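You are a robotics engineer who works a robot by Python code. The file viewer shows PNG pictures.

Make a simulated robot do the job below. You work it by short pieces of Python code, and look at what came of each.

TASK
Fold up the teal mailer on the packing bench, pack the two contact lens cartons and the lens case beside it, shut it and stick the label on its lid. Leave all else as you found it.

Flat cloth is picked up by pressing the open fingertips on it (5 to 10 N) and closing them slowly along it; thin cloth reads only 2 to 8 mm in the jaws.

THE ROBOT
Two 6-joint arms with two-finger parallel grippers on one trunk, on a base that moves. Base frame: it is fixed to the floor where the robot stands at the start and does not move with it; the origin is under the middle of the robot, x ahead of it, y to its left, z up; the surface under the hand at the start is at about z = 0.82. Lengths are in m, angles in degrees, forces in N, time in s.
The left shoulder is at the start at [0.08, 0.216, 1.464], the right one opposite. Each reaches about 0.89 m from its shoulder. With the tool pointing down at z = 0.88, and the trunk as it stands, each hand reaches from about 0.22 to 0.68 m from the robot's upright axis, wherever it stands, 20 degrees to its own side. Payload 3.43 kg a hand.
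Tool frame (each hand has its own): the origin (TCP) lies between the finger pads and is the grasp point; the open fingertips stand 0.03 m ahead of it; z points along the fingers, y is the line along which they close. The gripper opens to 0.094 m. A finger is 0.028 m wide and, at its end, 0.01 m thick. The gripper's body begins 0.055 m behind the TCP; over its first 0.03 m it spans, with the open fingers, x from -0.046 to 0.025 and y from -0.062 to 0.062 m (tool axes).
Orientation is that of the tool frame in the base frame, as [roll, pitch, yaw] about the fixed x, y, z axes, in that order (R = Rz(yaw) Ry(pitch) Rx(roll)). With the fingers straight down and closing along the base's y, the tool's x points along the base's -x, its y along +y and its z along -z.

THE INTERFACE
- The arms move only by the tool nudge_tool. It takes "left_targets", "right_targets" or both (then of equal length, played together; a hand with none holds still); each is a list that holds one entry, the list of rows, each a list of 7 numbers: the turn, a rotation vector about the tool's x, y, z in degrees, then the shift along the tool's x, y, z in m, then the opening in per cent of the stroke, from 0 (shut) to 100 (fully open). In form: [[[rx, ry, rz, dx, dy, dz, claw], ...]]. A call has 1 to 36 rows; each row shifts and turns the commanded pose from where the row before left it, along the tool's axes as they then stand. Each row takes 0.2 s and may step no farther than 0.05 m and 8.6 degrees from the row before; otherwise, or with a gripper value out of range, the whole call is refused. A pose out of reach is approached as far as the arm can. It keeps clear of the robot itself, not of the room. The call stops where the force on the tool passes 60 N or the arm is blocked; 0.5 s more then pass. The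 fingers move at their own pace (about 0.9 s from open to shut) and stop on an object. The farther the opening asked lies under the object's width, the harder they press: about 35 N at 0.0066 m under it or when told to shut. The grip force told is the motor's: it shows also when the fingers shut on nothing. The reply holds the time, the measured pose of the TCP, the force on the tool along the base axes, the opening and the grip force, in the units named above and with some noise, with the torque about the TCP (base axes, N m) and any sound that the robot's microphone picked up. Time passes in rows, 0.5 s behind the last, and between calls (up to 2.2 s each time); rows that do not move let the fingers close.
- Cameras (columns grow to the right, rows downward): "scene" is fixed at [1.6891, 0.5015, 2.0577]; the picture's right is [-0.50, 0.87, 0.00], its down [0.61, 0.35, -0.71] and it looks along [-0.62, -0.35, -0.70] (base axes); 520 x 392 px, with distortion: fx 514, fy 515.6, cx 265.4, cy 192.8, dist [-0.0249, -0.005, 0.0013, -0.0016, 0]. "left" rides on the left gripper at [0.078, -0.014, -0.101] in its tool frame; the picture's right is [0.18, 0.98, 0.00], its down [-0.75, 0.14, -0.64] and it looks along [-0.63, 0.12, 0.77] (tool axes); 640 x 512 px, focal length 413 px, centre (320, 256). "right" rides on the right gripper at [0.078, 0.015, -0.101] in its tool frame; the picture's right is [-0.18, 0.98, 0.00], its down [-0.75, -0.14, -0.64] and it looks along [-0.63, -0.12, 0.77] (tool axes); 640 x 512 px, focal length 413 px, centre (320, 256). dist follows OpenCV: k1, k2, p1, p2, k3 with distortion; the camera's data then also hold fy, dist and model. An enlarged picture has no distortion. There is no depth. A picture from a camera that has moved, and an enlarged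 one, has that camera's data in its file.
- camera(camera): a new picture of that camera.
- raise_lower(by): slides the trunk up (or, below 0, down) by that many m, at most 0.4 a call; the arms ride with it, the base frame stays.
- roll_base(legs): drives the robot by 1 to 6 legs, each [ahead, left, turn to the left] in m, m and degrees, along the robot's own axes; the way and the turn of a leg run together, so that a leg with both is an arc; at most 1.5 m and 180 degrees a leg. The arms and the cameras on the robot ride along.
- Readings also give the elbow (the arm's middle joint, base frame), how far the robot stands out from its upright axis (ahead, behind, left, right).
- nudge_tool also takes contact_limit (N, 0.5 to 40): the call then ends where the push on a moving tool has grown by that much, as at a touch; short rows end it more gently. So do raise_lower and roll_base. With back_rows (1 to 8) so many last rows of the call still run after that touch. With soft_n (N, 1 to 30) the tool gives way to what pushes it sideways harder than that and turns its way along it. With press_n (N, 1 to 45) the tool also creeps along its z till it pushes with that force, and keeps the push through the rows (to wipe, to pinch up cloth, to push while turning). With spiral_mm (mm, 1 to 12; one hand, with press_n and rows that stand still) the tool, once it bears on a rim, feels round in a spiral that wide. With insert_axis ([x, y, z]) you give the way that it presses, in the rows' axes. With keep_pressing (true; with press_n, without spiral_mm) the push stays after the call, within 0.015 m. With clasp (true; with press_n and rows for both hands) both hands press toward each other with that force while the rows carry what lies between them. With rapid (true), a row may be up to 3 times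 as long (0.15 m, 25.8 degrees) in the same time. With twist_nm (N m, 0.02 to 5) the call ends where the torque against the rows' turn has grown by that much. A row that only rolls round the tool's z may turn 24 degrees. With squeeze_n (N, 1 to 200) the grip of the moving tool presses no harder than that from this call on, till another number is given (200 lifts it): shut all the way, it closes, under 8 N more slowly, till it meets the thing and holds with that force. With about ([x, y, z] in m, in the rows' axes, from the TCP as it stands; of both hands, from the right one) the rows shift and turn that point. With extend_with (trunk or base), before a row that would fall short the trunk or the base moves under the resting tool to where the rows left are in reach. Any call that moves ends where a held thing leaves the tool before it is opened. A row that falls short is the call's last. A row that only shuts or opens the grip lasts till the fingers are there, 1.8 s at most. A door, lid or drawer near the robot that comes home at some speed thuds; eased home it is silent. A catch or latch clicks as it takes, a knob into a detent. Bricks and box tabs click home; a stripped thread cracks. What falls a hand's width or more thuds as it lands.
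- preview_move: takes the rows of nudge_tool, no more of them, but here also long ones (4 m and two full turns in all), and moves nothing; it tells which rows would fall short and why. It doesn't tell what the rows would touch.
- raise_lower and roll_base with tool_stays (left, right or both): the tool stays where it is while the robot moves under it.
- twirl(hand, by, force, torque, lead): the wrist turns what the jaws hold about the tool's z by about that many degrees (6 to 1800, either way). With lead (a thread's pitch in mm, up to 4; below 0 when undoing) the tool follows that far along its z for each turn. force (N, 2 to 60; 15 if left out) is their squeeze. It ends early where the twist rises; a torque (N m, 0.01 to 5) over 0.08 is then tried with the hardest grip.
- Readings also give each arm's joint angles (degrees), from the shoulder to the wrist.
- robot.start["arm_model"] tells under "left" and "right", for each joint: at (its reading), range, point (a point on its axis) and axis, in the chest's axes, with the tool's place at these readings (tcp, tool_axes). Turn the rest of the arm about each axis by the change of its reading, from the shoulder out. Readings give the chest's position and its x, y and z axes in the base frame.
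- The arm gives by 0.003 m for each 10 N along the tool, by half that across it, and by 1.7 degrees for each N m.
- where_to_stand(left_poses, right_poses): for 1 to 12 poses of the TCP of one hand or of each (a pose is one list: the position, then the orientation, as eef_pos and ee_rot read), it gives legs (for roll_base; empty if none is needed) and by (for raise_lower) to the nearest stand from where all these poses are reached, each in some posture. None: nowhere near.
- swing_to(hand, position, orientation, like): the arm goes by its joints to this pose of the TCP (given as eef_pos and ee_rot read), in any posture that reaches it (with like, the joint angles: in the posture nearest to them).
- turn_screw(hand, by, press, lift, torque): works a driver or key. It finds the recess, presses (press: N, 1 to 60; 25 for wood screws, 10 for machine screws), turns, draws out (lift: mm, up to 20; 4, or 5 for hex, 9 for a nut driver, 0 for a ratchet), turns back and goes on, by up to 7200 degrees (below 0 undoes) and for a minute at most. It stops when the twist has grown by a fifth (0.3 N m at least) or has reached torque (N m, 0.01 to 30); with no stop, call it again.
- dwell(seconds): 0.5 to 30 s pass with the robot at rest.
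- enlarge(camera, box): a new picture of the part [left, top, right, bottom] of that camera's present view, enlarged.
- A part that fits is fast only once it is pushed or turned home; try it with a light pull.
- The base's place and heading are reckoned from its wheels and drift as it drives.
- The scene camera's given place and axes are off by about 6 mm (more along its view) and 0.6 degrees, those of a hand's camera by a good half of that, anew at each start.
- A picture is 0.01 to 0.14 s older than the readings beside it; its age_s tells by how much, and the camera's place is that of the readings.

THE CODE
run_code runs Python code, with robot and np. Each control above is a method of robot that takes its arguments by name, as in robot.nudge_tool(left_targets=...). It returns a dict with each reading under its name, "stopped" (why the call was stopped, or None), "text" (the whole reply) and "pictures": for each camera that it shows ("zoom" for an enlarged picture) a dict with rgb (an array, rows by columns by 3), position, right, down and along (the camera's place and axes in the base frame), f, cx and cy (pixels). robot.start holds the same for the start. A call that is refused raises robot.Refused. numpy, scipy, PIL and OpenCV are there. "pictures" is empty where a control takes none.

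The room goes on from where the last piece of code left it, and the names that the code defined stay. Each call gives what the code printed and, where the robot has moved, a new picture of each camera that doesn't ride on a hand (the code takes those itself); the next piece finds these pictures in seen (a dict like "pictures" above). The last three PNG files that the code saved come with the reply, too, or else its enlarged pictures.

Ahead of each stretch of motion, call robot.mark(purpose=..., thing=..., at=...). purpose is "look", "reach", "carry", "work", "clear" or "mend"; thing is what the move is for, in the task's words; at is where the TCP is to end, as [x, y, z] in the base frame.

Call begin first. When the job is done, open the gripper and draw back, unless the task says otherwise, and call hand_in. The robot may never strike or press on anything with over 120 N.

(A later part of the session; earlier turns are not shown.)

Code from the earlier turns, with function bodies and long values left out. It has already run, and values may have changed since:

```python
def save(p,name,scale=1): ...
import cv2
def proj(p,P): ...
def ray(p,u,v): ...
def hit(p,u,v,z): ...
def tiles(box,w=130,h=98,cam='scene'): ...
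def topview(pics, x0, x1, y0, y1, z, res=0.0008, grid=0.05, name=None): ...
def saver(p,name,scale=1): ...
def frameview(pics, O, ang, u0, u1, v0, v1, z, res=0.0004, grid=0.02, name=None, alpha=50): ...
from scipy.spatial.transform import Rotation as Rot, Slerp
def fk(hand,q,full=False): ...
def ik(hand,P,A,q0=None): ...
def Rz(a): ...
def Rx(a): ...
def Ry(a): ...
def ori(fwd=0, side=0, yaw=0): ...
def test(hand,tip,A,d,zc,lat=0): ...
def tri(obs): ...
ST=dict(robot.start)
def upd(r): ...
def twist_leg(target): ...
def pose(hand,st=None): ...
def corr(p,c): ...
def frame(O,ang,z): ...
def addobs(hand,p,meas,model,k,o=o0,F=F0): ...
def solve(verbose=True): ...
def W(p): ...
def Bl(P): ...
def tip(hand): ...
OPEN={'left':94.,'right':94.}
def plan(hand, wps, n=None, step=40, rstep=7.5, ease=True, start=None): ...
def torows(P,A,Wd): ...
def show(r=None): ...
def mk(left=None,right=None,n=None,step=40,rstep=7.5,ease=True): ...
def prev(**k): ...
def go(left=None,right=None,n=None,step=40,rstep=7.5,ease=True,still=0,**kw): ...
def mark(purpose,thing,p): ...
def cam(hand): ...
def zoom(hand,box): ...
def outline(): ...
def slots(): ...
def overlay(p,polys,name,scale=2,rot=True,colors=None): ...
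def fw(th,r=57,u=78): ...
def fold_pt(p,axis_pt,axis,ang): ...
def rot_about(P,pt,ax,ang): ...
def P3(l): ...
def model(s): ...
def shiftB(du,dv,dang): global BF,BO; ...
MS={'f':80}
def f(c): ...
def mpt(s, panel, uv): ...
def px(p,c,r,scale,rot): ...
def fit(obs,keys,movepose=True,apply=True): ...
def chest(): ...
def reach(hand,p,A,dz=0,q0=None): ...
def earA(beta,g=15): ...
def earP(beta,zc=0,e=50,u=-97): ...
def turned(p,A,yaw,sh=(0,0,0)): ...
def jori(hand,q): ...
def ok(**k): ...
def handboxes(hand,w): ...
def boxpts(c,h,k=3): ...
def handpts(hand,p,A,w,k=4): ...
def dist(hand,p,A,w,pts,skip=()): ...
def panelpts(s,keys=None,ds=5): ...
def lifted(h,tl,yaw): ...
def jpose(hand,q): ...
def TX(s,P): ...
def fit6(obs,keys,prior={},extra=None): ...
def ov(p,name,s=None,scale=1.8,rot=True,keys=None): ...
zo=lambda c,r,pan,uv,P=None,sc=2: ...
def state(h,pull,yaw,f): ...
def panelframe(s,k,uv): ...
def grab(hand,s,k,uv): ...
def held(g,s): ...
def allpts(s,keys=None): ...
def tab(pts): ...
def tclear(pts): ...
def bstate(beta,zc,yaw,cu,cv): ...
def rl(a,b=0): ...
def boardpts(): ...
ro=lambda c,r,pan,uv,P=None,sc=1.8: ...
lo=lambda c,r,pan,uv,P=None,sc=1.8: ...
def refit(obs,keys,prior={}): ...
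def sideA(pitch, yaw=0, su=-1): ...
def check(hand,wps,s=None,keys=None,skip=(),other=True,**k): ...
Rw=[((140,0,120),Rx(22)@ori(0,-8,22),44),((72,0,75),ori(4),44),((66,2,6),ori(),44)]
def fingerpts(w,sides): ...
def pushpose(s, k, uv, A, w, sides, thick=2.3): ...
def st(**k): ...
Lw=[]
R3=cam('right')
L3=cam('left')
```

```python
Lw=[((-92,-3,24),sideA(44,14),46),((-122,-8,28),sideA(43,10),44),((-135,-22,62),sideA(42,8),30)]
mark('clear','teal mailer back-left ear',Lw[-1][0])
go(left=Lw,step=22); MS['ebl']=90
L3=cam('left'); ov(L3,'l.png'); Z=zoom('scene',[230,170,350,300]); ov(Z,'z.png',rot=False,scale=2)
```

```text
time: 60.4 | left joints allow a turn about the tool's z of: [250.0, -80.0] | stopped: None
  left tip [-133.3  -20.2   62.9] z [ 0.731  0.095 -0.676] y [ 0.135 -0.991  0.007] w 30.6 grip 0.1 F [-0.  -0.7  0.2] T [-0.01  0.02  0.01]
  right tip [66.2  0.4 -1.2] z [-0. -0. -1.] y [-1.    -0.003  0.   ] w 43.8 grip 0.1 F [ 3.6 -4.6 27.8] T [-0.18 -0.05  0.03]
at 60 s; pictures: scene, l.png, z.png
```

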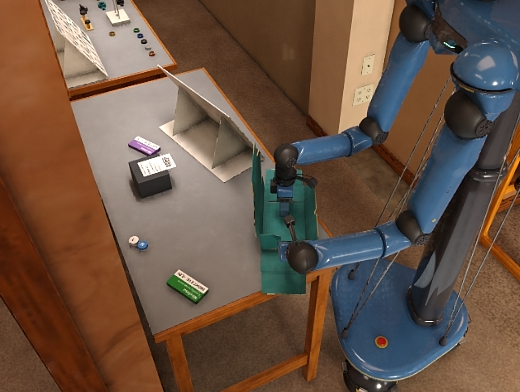

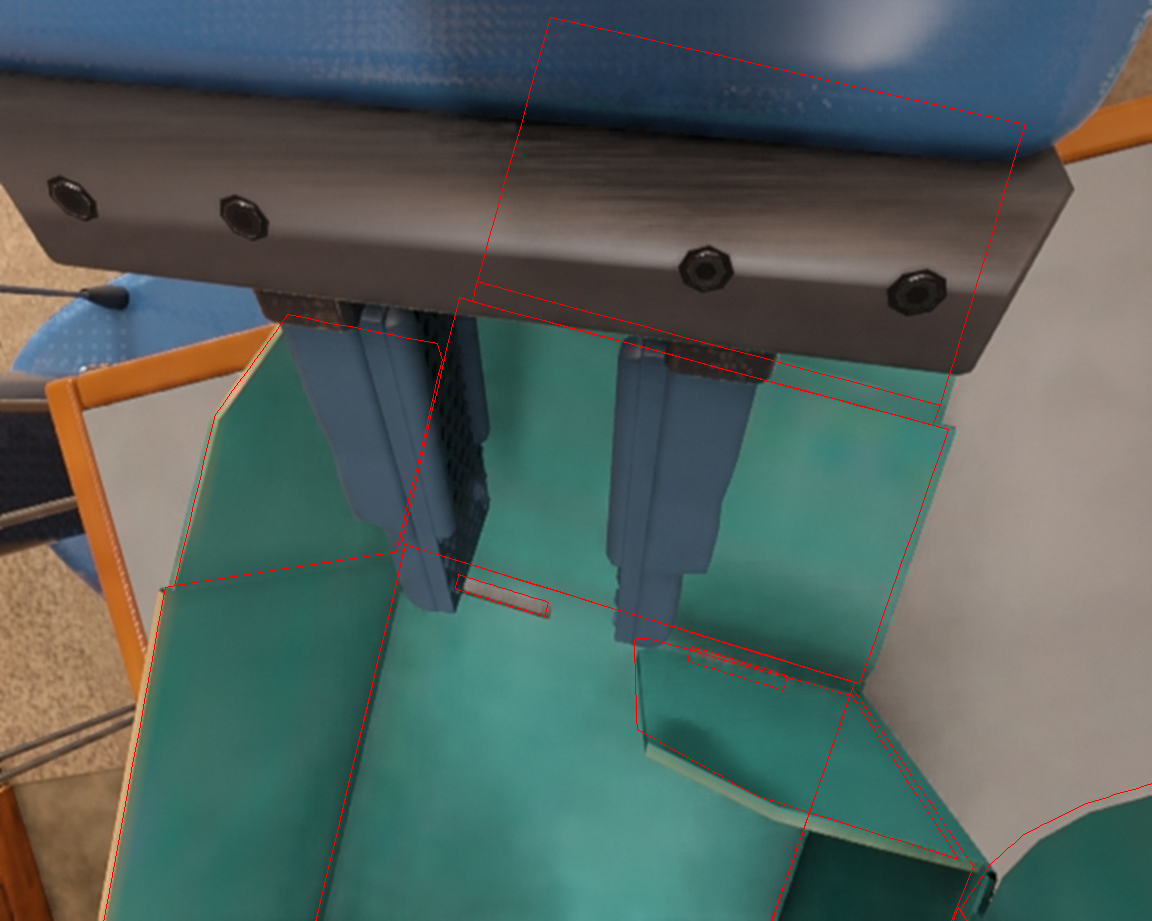

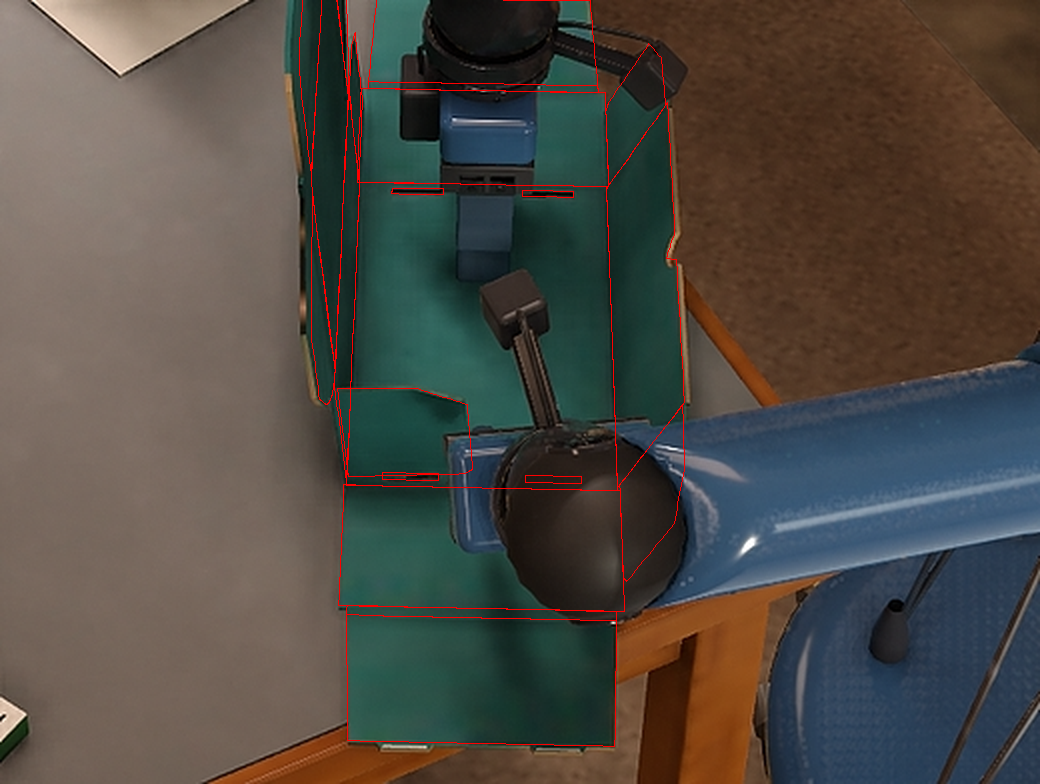

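```python
MS['ebl']=91; MS['b']=83.5
A=sideA(45,35); Lw=[((-128,-60,92),sideA(44,18),8),((-92,-108,92),sideA(45,30),0)]
for th in(62,80,100,118,131):
    p=pushpose(st(f=th),'f',(-62,-69-(52 if th<110 else 48)),A,0,[-1,1]); Lw.append((p,A,0)); print(th,np.round(p,1),dist('left',p,A,0,allpts(st(f=th),['f','efl','ebl']),skip=['finger']))
check('left',Lw[:3],step=20); check('left',Lw,keys=['b','lid','wl','ebl','base','sl'],step=20)
if ok(left=Lw,step=20):
    mark('mend','teal mailer front wall',Lw[-1][0])
    go(left=Lw,step=20,still=1); MS['f']=131
    R3=cam('right'); ov(R3,'r.png'); L3=cam('left'); ov(L3,'l.png')
```

```text
62 [ -62.  -113.8   35.1] (22, 'body')
80 [-62.  -95.   48.2] (27, 'body')
100 [-62.  -71.9  53.3] (32, 'body')
118 [-62.  -52.9  45.8] (32, 'body')
131 [-62.  -43.7  41.6] (37, 'body')
left box [(25, 'finger'), (33, 'finger'), (34, 'finger'), (28, 'finger'), (18, 'finger'), (17, 'finger'), (15, 'finger'), (13, 'finger'), (6, 'finger'), (4, 'finger'), (8, 'finger')]
   board 412 bench 28 other hand (102, 'finger')
left box [(25, 'finger'), (33, 'finger'), (51, 'finger'), (68, 'finger'), (82, 'finger'), (84, 'finger'), (88, 'finger'), (83, 'finger'), (64, 'finger'), (51, 'finger'), (48, 'finger'), (44, 'finger'), (43, 'finger'), (36, 'finger'), (32, 'finger')]
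   board 376 bench 31 other hand (65, 'finger')
every row is in reach
time: 63.9 | left joints allow a turn about the tool's z of: [280.0, -50.0] | stopped: None
  left tip [-62.3 -45.   42.2] z [ 0.587  0.401 -0.703] y [ 0.568 -0.823  0.005] w 0.0 grip 26.9 F [ 1.4 -5.5  1.5] T [-0.15 -0.07 -0.05]
  right tip [65.9  0.7 -1.2] z [ 0.     0.003 -1.   ] y [-1.  0. -0.] w 43.7 grip 0.0 F [ 4.5 -2.5 29.8] T [-0.16 -0.12 -0.07]
at 64 s; pictures: scene, r.png, l.png
```

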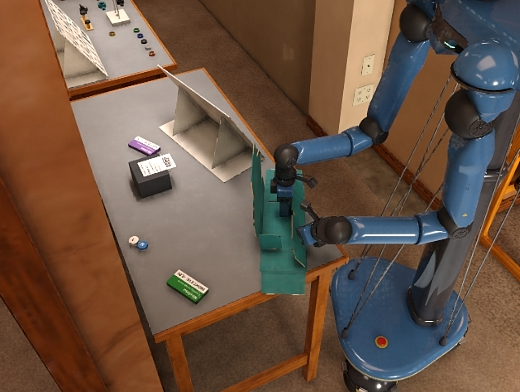

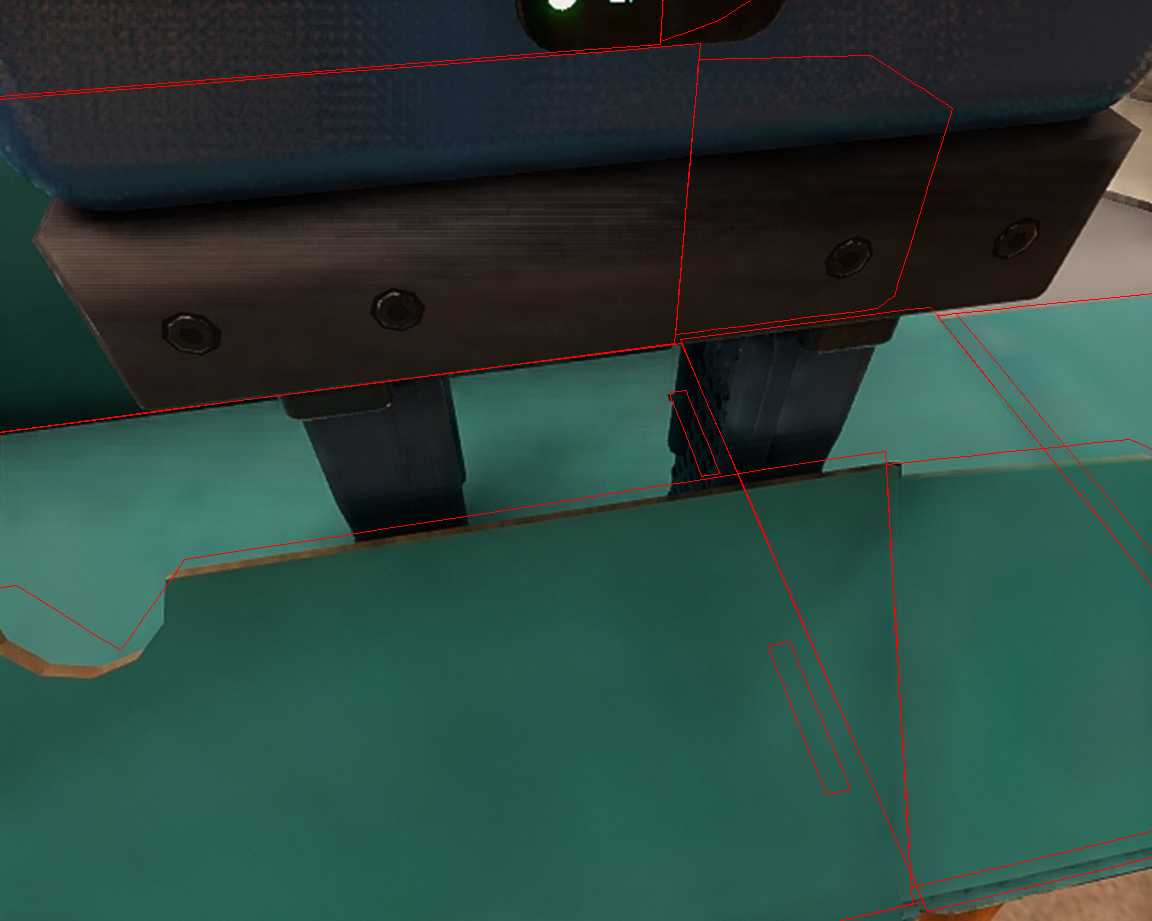

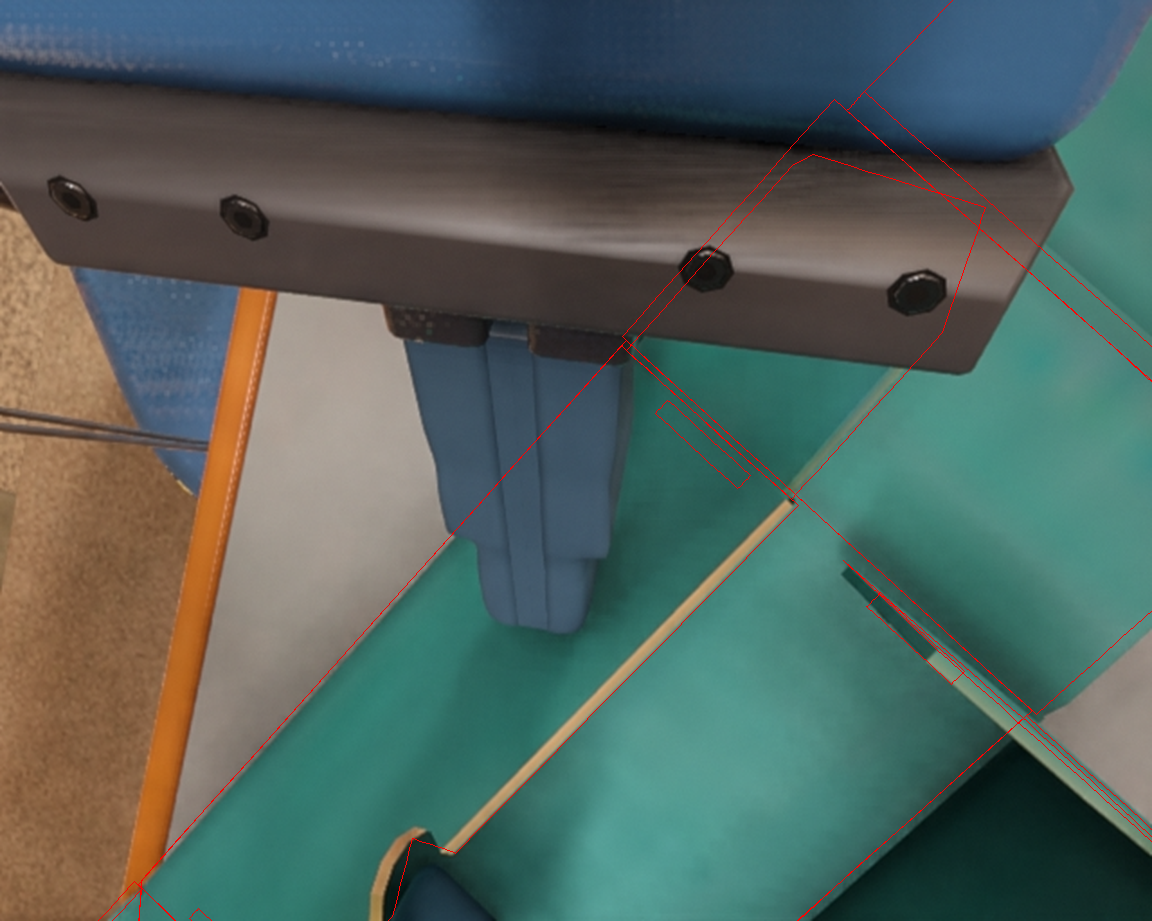

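```python
Lw=[((-66,-72,54),A,0),((-85,-100,50),A,0),((-158,-100,20),sideA(45,35),0)]
mark('reach','teal mailer front-left ear',Lw[-1][0])
go(left=Lw,step=24); MS['f']=85
L3=cam('left'); ov(L3,'l.png'); Z=zoom('scene',[230,170,350,300]); ov(Z,'z.png',rot=False,scale=2)
```

```text
time: 65.8 | left joints allow a turn about the tool's z of: [260.0, -80.0] | stopped: None
  left tip [-159.7  -99.8   18.1] z [ 0.575  0.417 -0.703] y [ 0.58  -0.814 -0.009] w 0.0 grip 27.2 F [-0.5  0.8  0.5] T [-0.03  0.01  0.05]
  right tip [65.4  1.5 -1.1] z [ 0.     0.003 -1.   ] y [-1.     0.002  0.   ] w 43.7 grip 0.2 F [ 3.9 -3.4 29.9] T [-0.21 -0.09 -0.08]
at 66 s; pictures: scene, l.png, z.png
```

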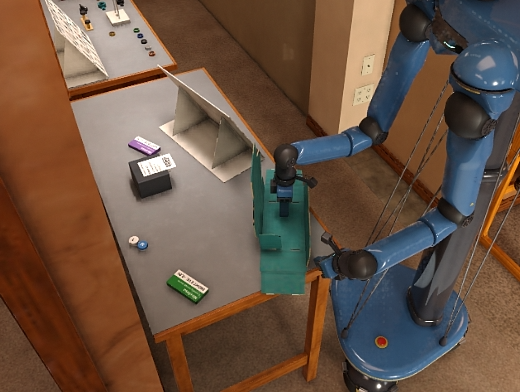

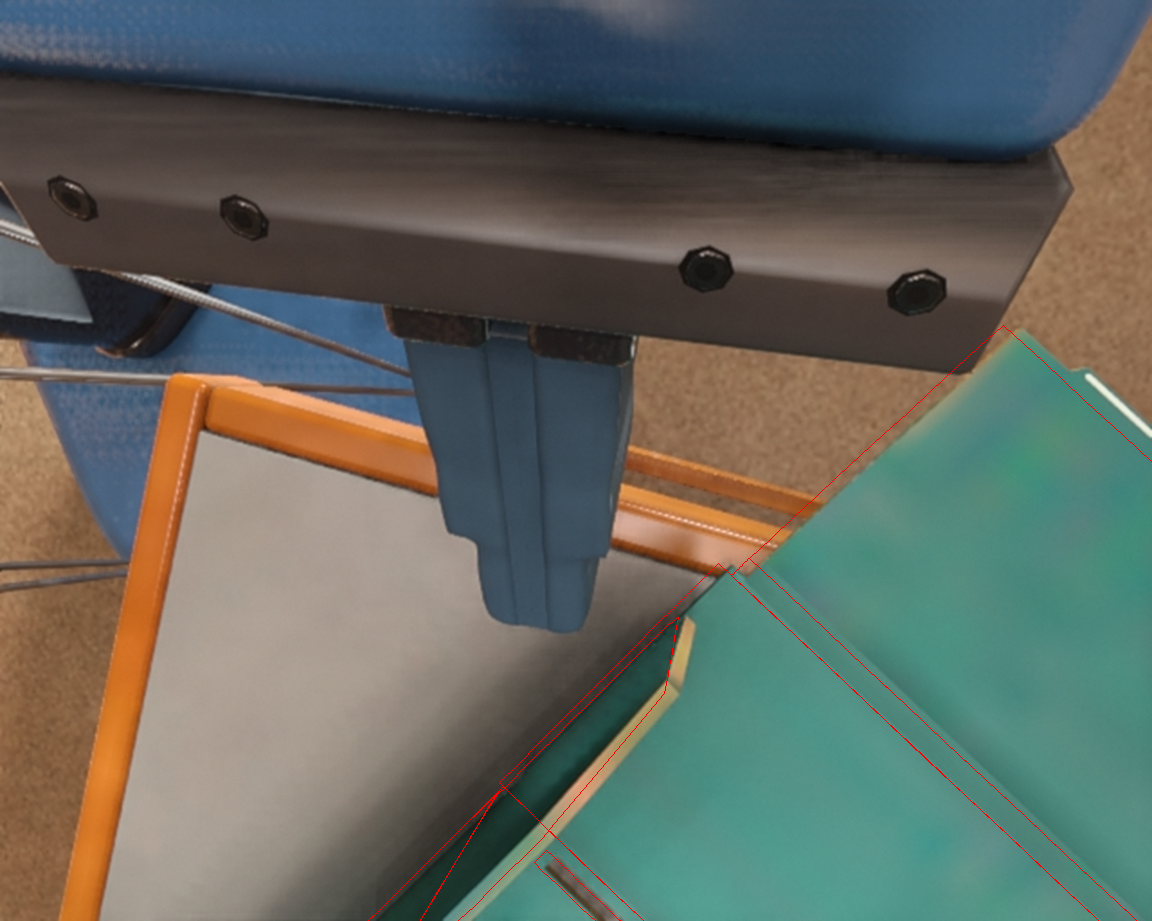

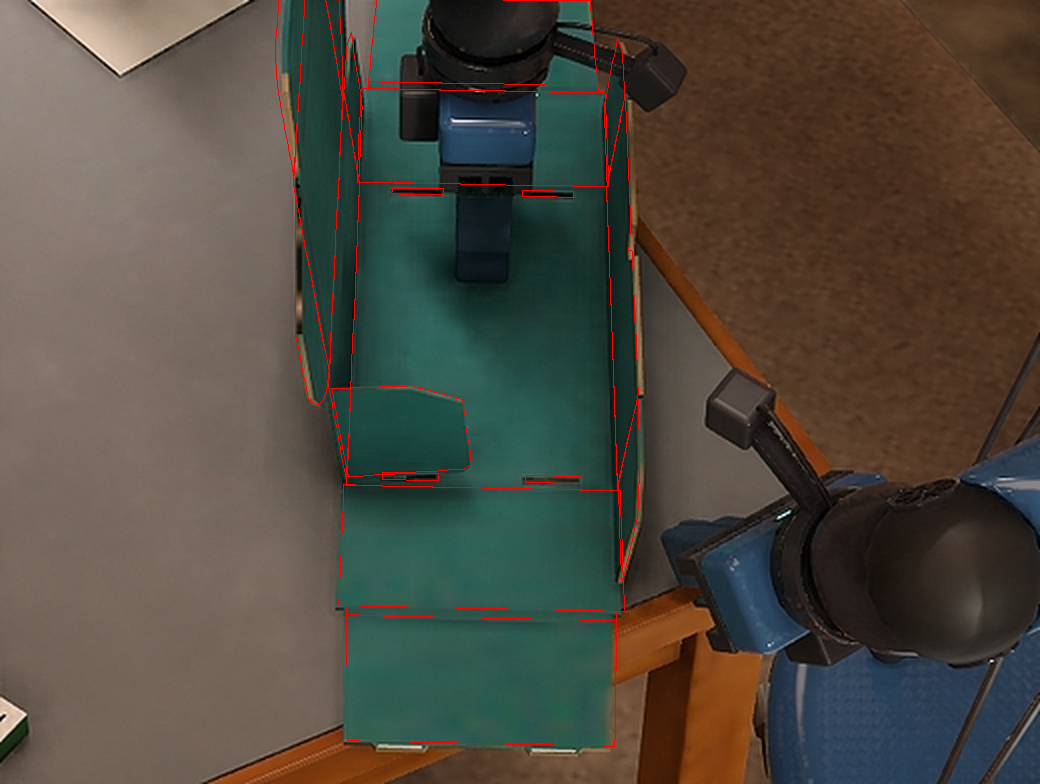

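```python
MS['f']=85.5; MS['b']=84.5
Lw=[]
for ph,pit,yw in[(0,45,33),(30,45,27),(55,45,20),(80,45,12),(105,45,4),(125,45,-3),(138,45,-7)]:
    A=sideA(pit,yw); r_=50 if ph<100 else 46
    p=pushpose(st(efl=ph,f=88),'efl',(-105.5-r_,-69-19),A,0,[-1,1]); Lw.append((p,A,0))
    print(ph,np.round(p,1),dist('left',p,A,0,allpts(st(efl=ph),['b','lid','wl','f','ebl','sl','base'])),dist('left',p,A,0,allpts(st(efl=ph),['efl']),skip=['finger']))
check('left',Lw,keys=['b','lid','wl','f','ebl','sl','base'],step=15)
if ok(left=Lw,step=15):
    mark('work','teal mailer front-left ear',Lw[-1][0])
    go(left=Lw,step=15,still=1); MS['efl']=138
    L3=cam('left'); ov(L3,'l.png')
```

```text
0 [-155.5  -84.4   18.5] (14, 'finger') (53, 'body')
30 [-155.9  -57.    19.4] (10, 'finger') (58, 'body')
55 [-145.3  -36.5   20.1] (10, 'finger') (61, 'body')
80 [-126.5  -22.6   20.6] (11, 'finger') (58, 'body')
105 [-106.7  -21.8   20.7] (11, 'finger') (48, 'body')
125 [-90.3 -24.2  20.6] (11, 'finger') (40, 'body')
138 [-80.7 -28.5  20.4] (11, 'finger') (36, 'body')
left box [(27, 'finger'), (22, 'finger'), (11, 'finger'), (9, 'finger'), (10, 'finger'), (10, 'finger'), (10, 'finger'), (11, 'finger'), (11, 'finger'), (11, 'finger'), (11, 'finger'), (11, 'finger')]
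   board 366 bench 11 other hand (91, 'finger')
every row is in reach
time: 68.4 | left joints allow a turn about the tool's z of: [250.0, -90.0] | stopped: None
  left tip [-80.5 -27.   20.9] z [ 0.703 -0.09  -0.706] y [-0.125 -0.992  0.002] w 0.0 grip 26.5 F [-0.1  1.1  1.4] T [ 0.02 -0.03  0.03]
  right tip [65.3  1.5 -1.1] z [ 0.     0.002 -1.   ] y [-1.     0.002  0.   ] w 43.7 grip 0.1 F [ 3.8 -4.  28. ] T [-0.14 -0.05 -0.06]
at 68 s; pictures: scene, l.png
```

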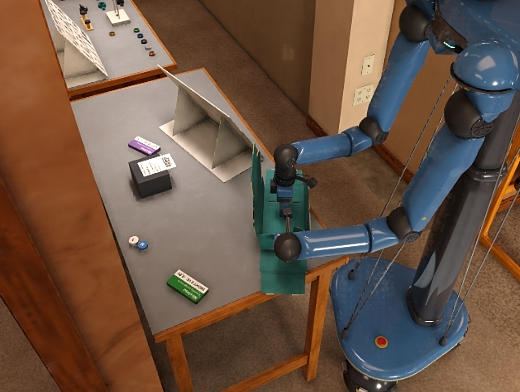

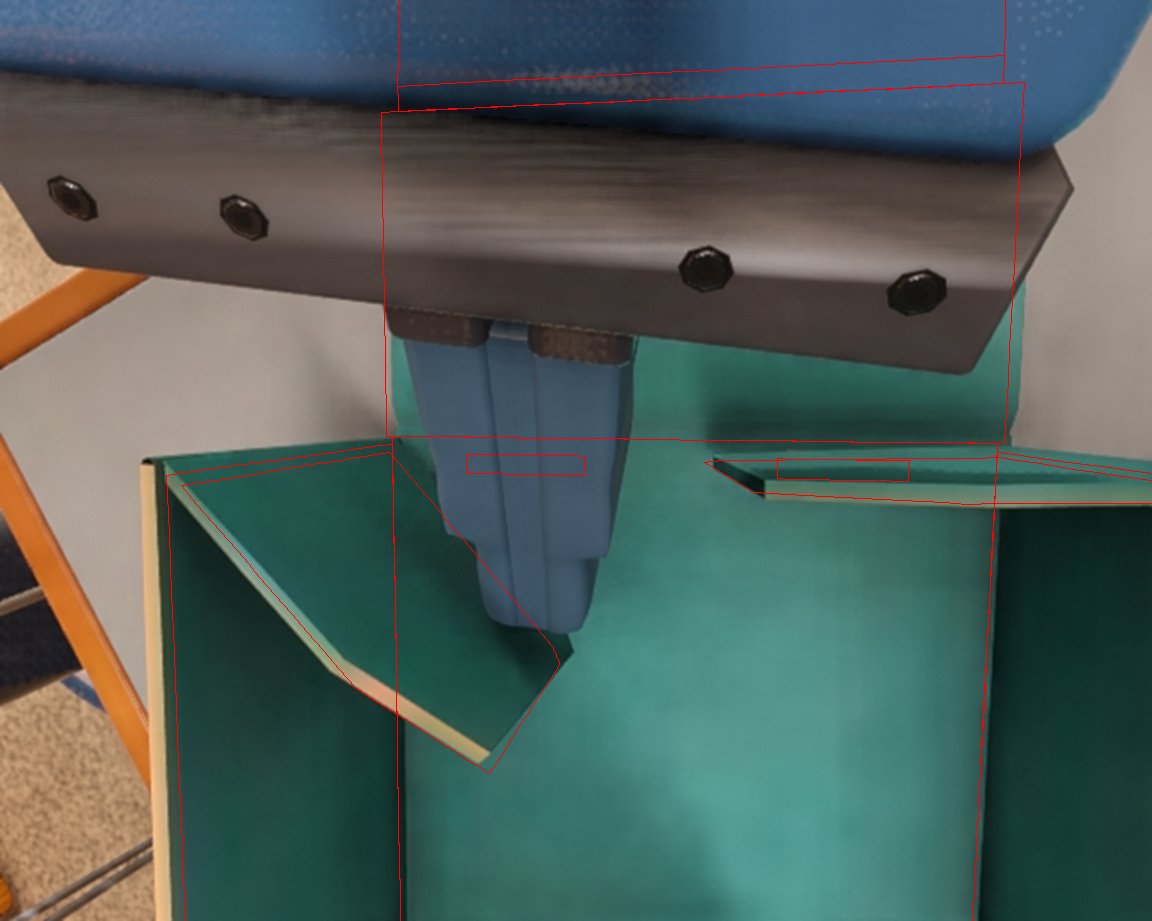

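```python
A45=ori(0,45)
Lw=[((-102,-21,22),sideA(45,-2),0),((-135,-22,26),sideA(46,3),0),((-205,-28,40),Rot.from_rotvec(A45[:,2]*np.radians(45)).as_matrix()@A45,0),((-277,-35,10),A45,0)]
print(np.round(Lw[2][1],2),np.round(sideA(45),2))
MS['efl']=90
check('left',Lw[1:],step=28,start=(np.array(Lw[0][0],float),Lw[0][1]))
if ok(left=Lw,step=28):
    mark('reach','teal mailer left side panel',Lw[-1][0])
    go(left=Lw,step=28)
    L3=cam('left'); ov(L3,'l.png'); Z=zoom('scene',[230,170,350,300]); ov(Z,'z.png',rot=False,scale=2)
```

```text
[[-0.5  -0.5   0.71]
 [-0.71  0.71 -0.  ]
 [-0.5  -0.5  -0.71]] [[ 0.71  0.    0.71]
 [ 0.   -1.    0.  ]
 [ 0.71  0.   -0.71]]
left box [(-5, 'finger'), (3, 'finger'), (17, 'finger'), (17, 'finger'), (18, 'finger'), (19, 'finger'), (20, 'finger'), (21, 'finger'), (22, 'finger'), (23, 'finger'), (25, 'finger'), (26, 'finger'), (28, 'finger'), (30, 'finger'), (31, 'finger'), (31, 'finger'), (30, 'finger'), (29, 'finger'), (29, 'finger'), (28, 'finger'), (28, 'finger'), (28, 'finger'), (26, 'finger'), (22, 'finger'), (17, 'finger'), (11, 'finger'), (14, 'finger'), (17, 'finger')]
   board 384 bench 15 other hand (108, 'finger')
every row is in reach
time: 74.4 | left joints allow a turn about the tool's z of: [140.0, -200.0] | stopped: None
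  left tip [-278.1  -35.9   11.3] z [ 0.706  0.005 -0.708] y [-0.708  0.003 -0.706] w 0.0 grip 27.2 F [-0.8 -0.6  0.5] T [-0.01  0.03 -0.01]
  right tip [65.3  1.5 -1.1] z [ 0.     0.002 -1.   ] y [-1.  0.  0.] w 43.7 grip 0.0 F [ 2.9 -3.7 27.6] T [-0.16 -0.06 -0.06]
at 74 s; pictures: scene, l.png, z.png
```

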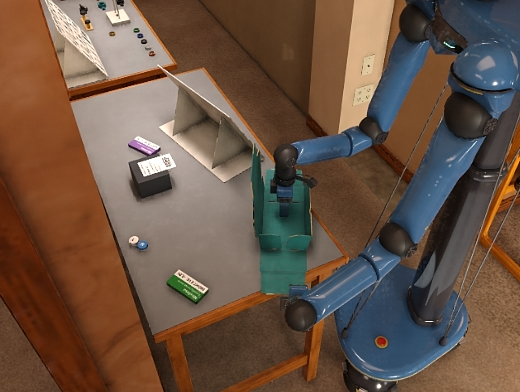

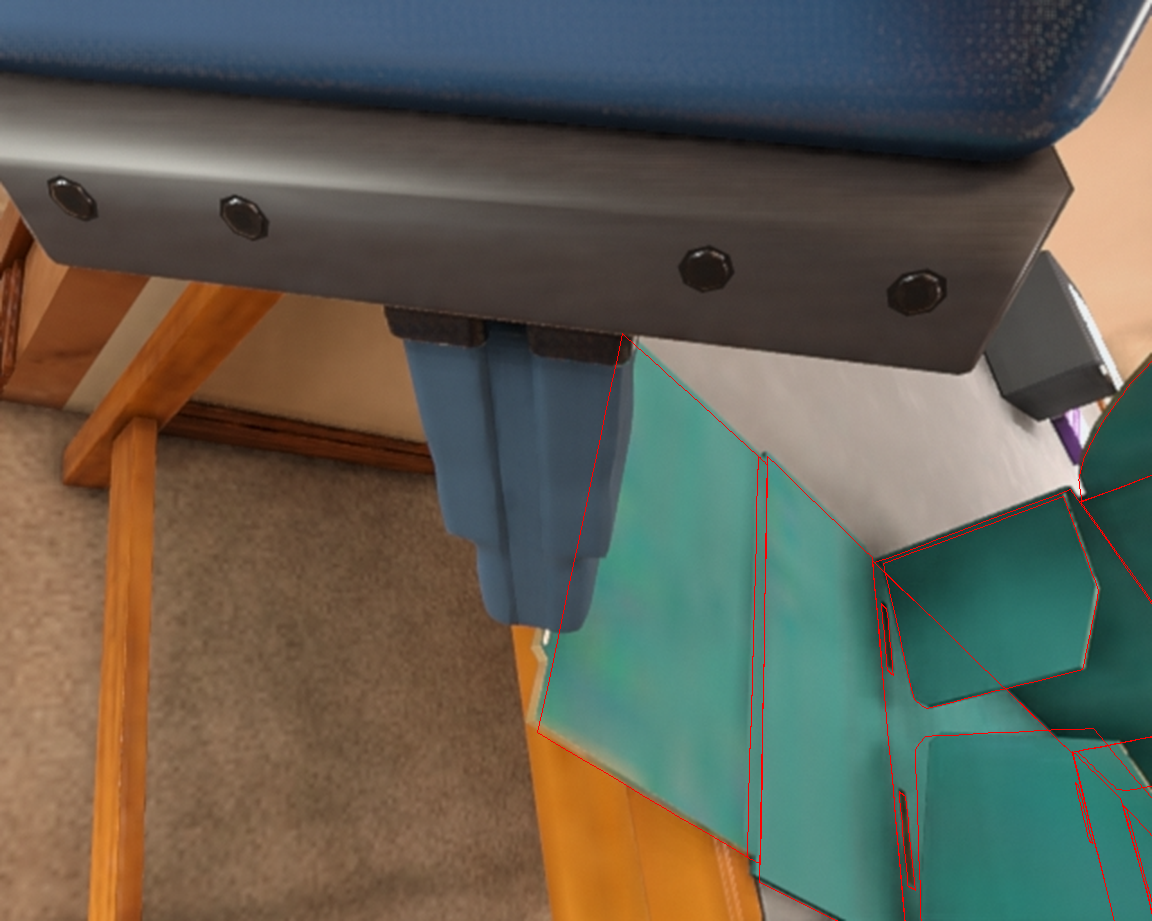

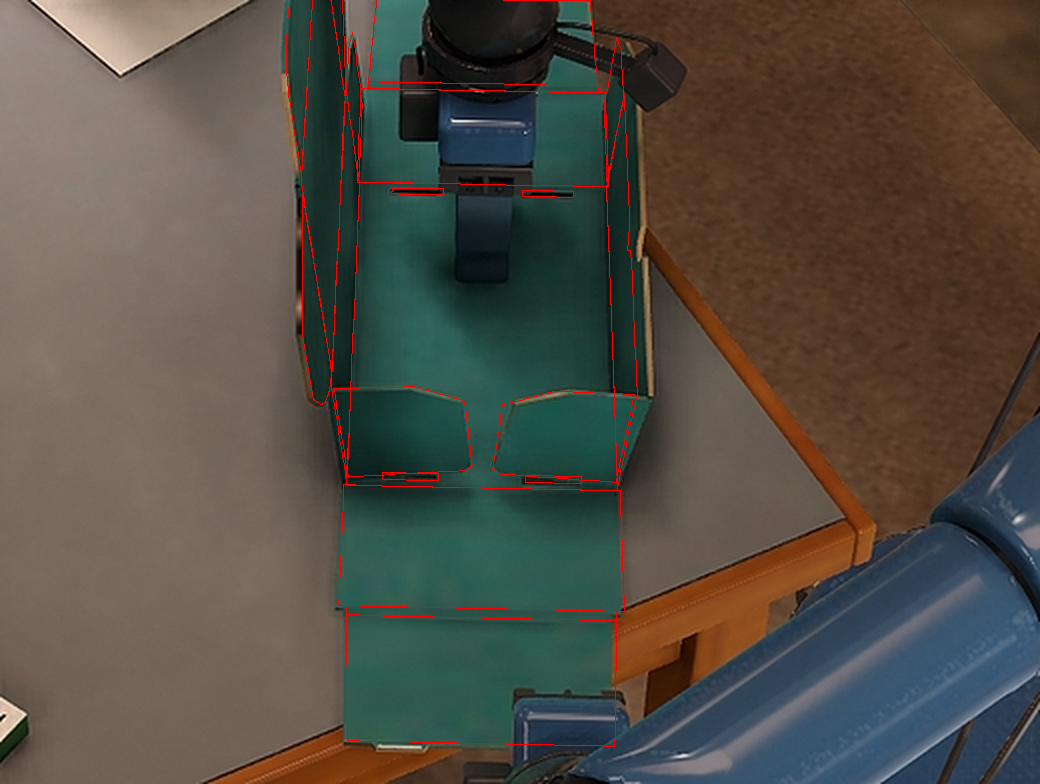

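```python
MS['f']=81; MS['efl']=91.5
def fork(T,L,v,su=-1):
    # trailing and leading pad edges in (|u|, z)
    T=np.array(T,float); L=np.array(L,float); c=(T+L)/2; d=L-T; w=np.linalg.norm(d); t=np.degrees(np.arctan2(d[1],-d[0]))
    return (np.array([su*c[0],v,c[1]]),ori(0,-su*t),w)
def side_up(su,v0,n):
    A=ori(0,-su*45); wp=[((su*278,v0,-14),A,0),((su*268,v0,-30),A,0),((su*250,v0,-34),A,0)]
    for (a,b,c),v,t in[((0,0,0),v0,45),((15,3,3),v0,45),((30,7,6),v0*.7,45),((45,10,8),v0*.4,48),((58,13,10),v0*.1,52)]:
        A=ori(0,-su*t); s=st(**{'s'+n:a,'t'+n:b,'i'+n:c}); p=pushpose(s,'i'+n,(su*242,v),A,0,[-1,1])
        if a==0: p=np.array([su*246,v0,-24.])
        wp.append((p,A,0))
    return wp
Lw=side_up(-1,-35,'l')+[fork((146,74),(122,110),0),fork((112,58),(84,101),0)]
for w in Lw: print(np.round(w[0]),np.round(w[1][:,2],2),round(w[2]),reach('left',w[0],w[1],q0=ST['left_joint angles']))
check('left',Lw,keys=['b','lid','wl','f','ebl','efl','base'],step=18); ok(left=Lw,step=18)
```

```text
[-278  -35  -14] [ 0.71  0.   -0.71] 0 [  32   19   62   36 -108  -34] e0 elbow [-260 -281  241] wrist [-444  -35  152]
[-268  -35  -30] [ 0.71  0.   -0.71] 0 [  31   18   59   36 -105  -35] e0 elbow [-257 -280  240] wrist [-434  -35  136]
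[-250  -35  -34] [ 0.71  0.   -0.71] 0 [  29   17   61   37 -104  -34] e0 elbow [-247 -286  236] wrist [-416  -35  132]
[-246.  -35.  -24.] [ 0.71  0.   -0.71] 0 [  29   16   64   38 -105  -32] e0 elbow [-243 -290  233] wrist [-412  -35  142]
[-245.  -35.   17.] [ 0.71  0.   -0.71] 0 [  29   14   75   39 -112  -26] e0 elbow [-236 -299  229] wrist [-411  -35  183]
[-230.  -25.   63.] [ 0.71  0.   -0.71] 0 [  26   13   84   43 -115  -18] e6 elbow [-229 -301  227] wrist [-394  -27  227]
[-198.  -14.  100.] [ 0.74  0.   -0.67] 0 [  23   12   90   49 -115  -10] e14 elbow [-220 -303  225] wrist [-368  -21  252]
[-166.   -4.  120.] [ 0.79  0.   -0.62] 0 [  20   12   90   54 -115   -5] e9 elbow [-216 -298  226] wrist [-348   -9  261]
[-134.    0.   92.] [ 0.83  0.   -0.55] 43 [  17   12   84   56 -111   -7] e0 elbow [-211 -297  226] wrist [-330    0  222]
[-98.   0.  80.] [ 0.84  0.   -0.55] 51 [  13   10   84   57 -107   -6] e0 elbow [-199 -305  222] wrist [-295    0  208]
left box [(160, 'body'), (161, 'body'), (163, 'finger'), (154, 'finger'), (138, 'finger'), (131, 'finger'), (130, 'finger'), (131, 'finger'), (129, 'body'), (122, 'body'), (115, 'body'), (108, 'finger'), (96, 'finger'), (85, 'finger'), (75, 'finger'), (70, 'finger'), (63, 'finger'), (47, 'finger'), (32, 'finger'), (16, 'finger'), (8, 'finger')]
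   board 367 bench 18 other hand (82, 'finger')
left hand would fall short: row 10, 11, 12 (row 10: joint 5 at its end (1 is at the shoulder); short by 0.017 m and 0.0 degrees; another posture of the arm reaches the last pose; with extend_with the robot looks for a place from which the rows are in reach)
at 74 s; pictures: scene
```

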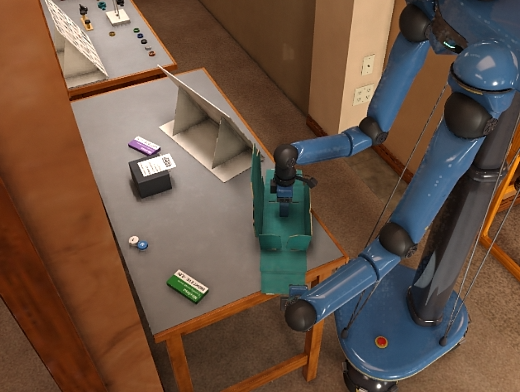

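```python
def lean(A,a):
    return A@Rot.from_euler('y',-a,degrees=True).as_matrix()
print(lean(ori(),10)[:,2])
def side_up(su,v0,n,ln=(0,6,12,14,12)):
    A=ori(0,-su*45); wp=[((su*278,v0,-14),A,0),((su*268,v0,-30),A,0),((su*250,v0,-34),A,0)]
    for ((a,b,c),v,t),l in zip([((0,0,0),v0,45),((15,3,3),v0,45),((30,7,6),v0*.7,45),((45,10,8),v0*.4,48),((58,13,10),v0*.1,52)],ln):
        A=lean(ori(0,-su*t),l); s=st(**{'s'+n:a,'t'+n:b,'i'+n:c}); p=pushpose(s,'i'+n,(su*242,v),A,0,[-1,1])
        if a==0: p=np.array([su*246,v0,-24.])
        wp.append((p,A,0))
    return wp
b_=fork((146,74),(122,110),0)
Lw=side_up(-1,-35,'l')+[(b_[0],lean(b_[1],5),b_[2]),fork((112,58),(84,101),0)]
if ok(left=Lw,step=18):
    mark('work','teal mailer left side wall',Lw[-1][0])
    go(left=Lw,step=18,still=1); MS.update(sl=90,tl=25,il=21)
    L3=cam('left'); ov(L3,'l.png'); Z=zoom('scene',[230,170,350,300]); ov(Z,'z.png',rot=False,scale=2); R3=cam('right'); ov(R3,'r.png')
```

```text
[ 0.          0.17364818 -0.98480775]
every row is in reach
time: 79.0 | left joints allow a turn about the tool's z of: [160.0, -170.0] | stopped: None
  left tip [-98.7   1.5  78. ] z [ 0.84  -0.    -0.543] y [-0.543 -0.006 -0.84 ] w 53.9 grip 0.0 F [-3.  -0.   0.3] T [ 0.02 -0.05  0.03]
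  right tip [65.1  1.5 -1.1] z [ 0.     0.002 -1.   ] y [-1.  0.  0.] w 43.7 grip 0.1 F [ 5.1 -2.  27.8] T [-0.17 -0.06 -0.05]
at 79 s; pictures: scene, l.png, z.png, r.png
```

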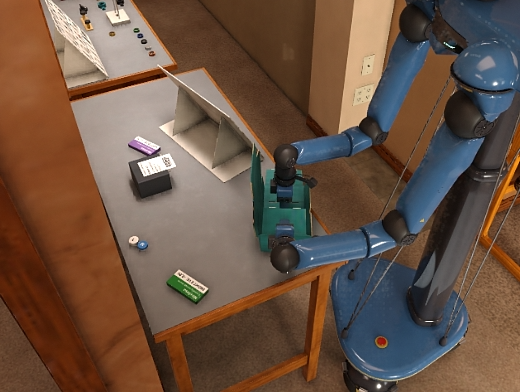

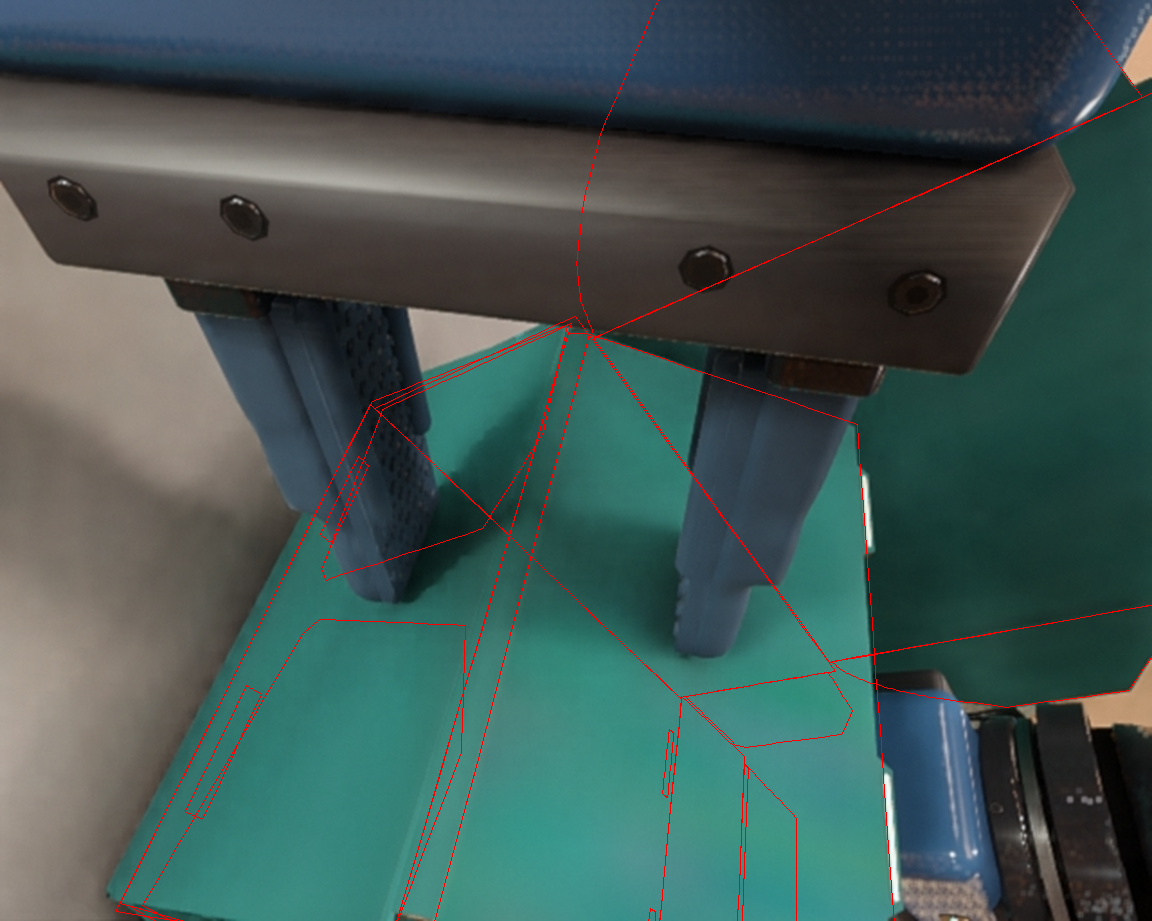

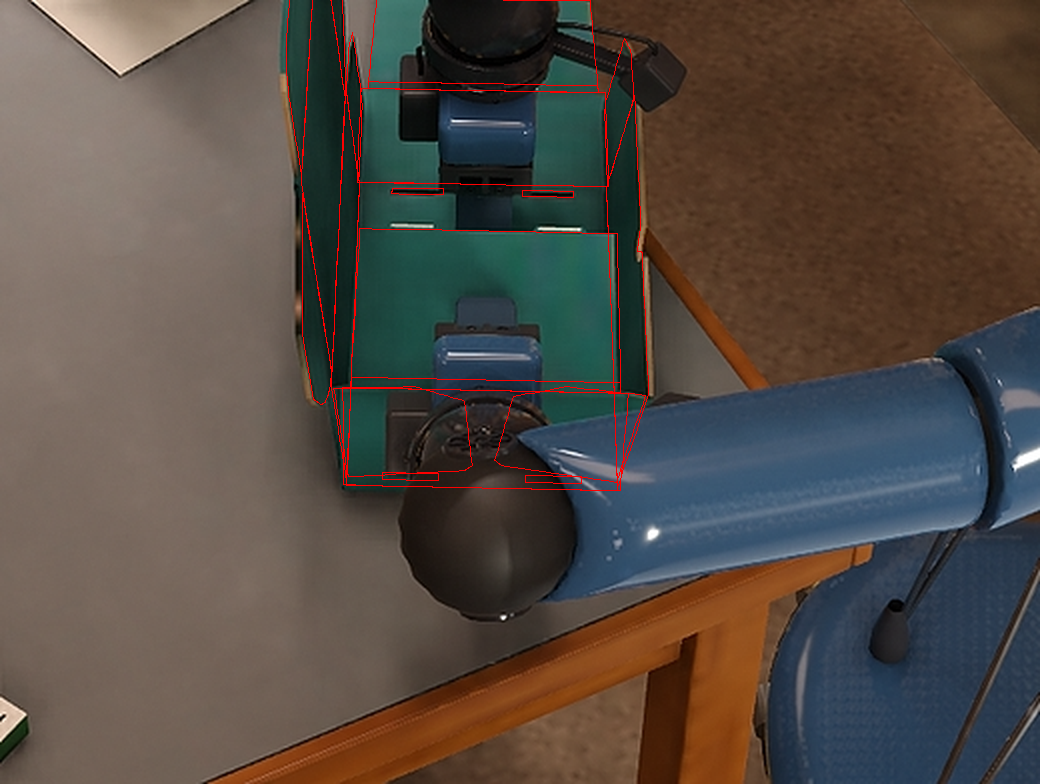

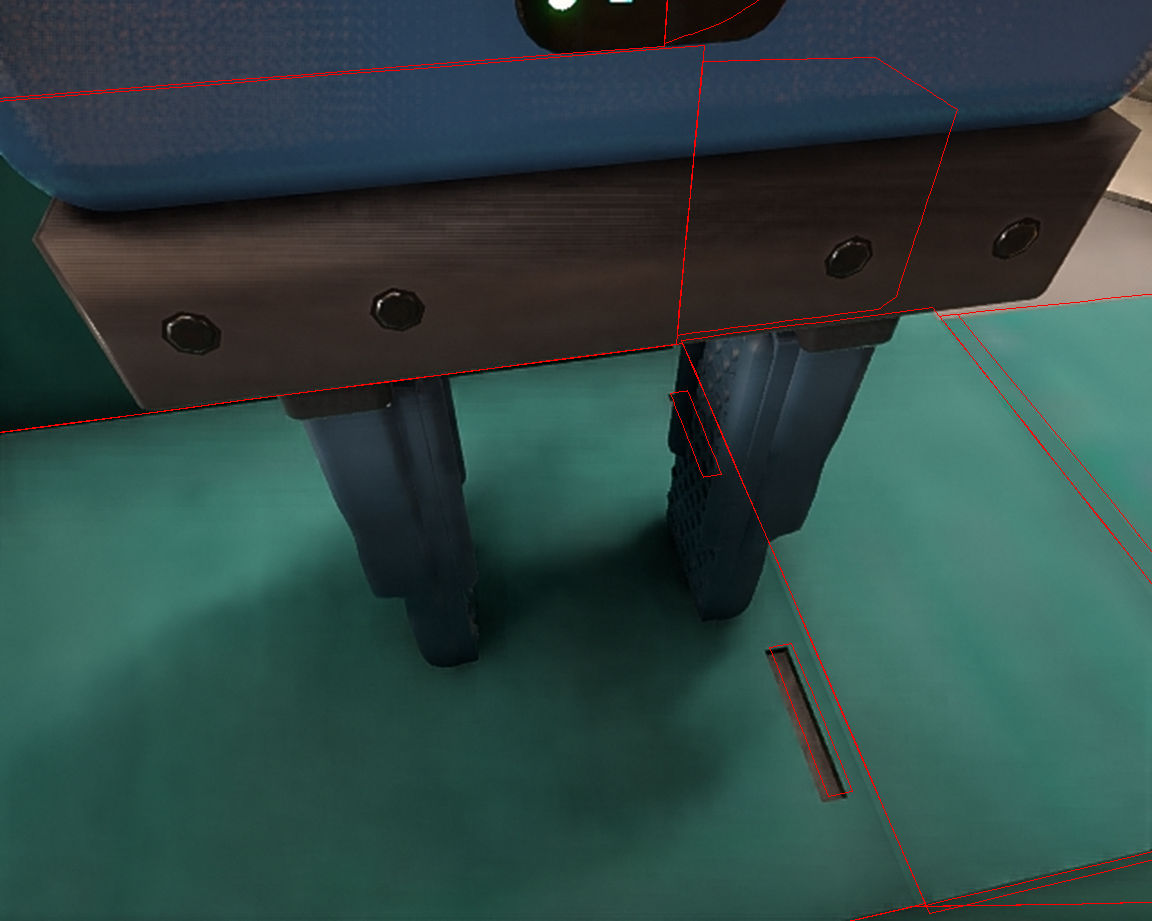

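```python
def roll_over(su): return [fork((111.5,56),(65.6,88),0,su),fork((112,52),(54,67.5),0,su),fork((113.5,46),(55.5,46),0,su),fork((114,31),(68,31),0,su),fork((114,22),(86,22),0,su)]
Lw=roll_over(-1)
check('left',Lw,keys=['b','lid','wl','f','base'],step=10,rstep=6)
if ok(left=Lw,step=10,rstep=6):
    mark('work','teal mailer left side wall',Lw[-1][0])
    go(left=Lw,step=10,rstep=6,still=1); MS.update(sl=90,tl=82,il=80)
    L3=cam('left'); ov(L3,'l.png'); Z=zoom('scene',[230,170,350,300]); ov(Z,'z.png',rot=False,scale=2)
```

```text
left box [(34, 'box'), (35, 'box'), (35, 'box'), (35, 'box'), (36, 'box'), (36, 'box'), (36, 'box'), (36, 'box'), (36, 'box'), (36, 'box'), (36, 'box'), (35, 'box'), (32, 'finger'), (25, 'finger'), (22, 'finger')]
   board 301 bench 24 other hand (27, 'body')
every row is in reach
time: 82.5 | left joints allow a turn about the tool's z of: [180.0, -160.0] | stopped: None
  left tip [-96.4   3.   30.6] z [ 0.009  0.007 -1.   ] y [-1.     0.    -0.009] w 29.6 grip 12.0 F [-2.8  0.7 22.5] T [-0.05 -0.45 -0.02]
  right tip [65.2  1.6 -1.1] z [ 0.     0.005 -1.   ] y [-1.     0.002 -0.   ] w 43.8 grip 0.1 F [ 1.8 -2.  27.4] T [-0.17 -0.08 -0.04]
at 82 s; pictures: scene, l.png, z.png
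```

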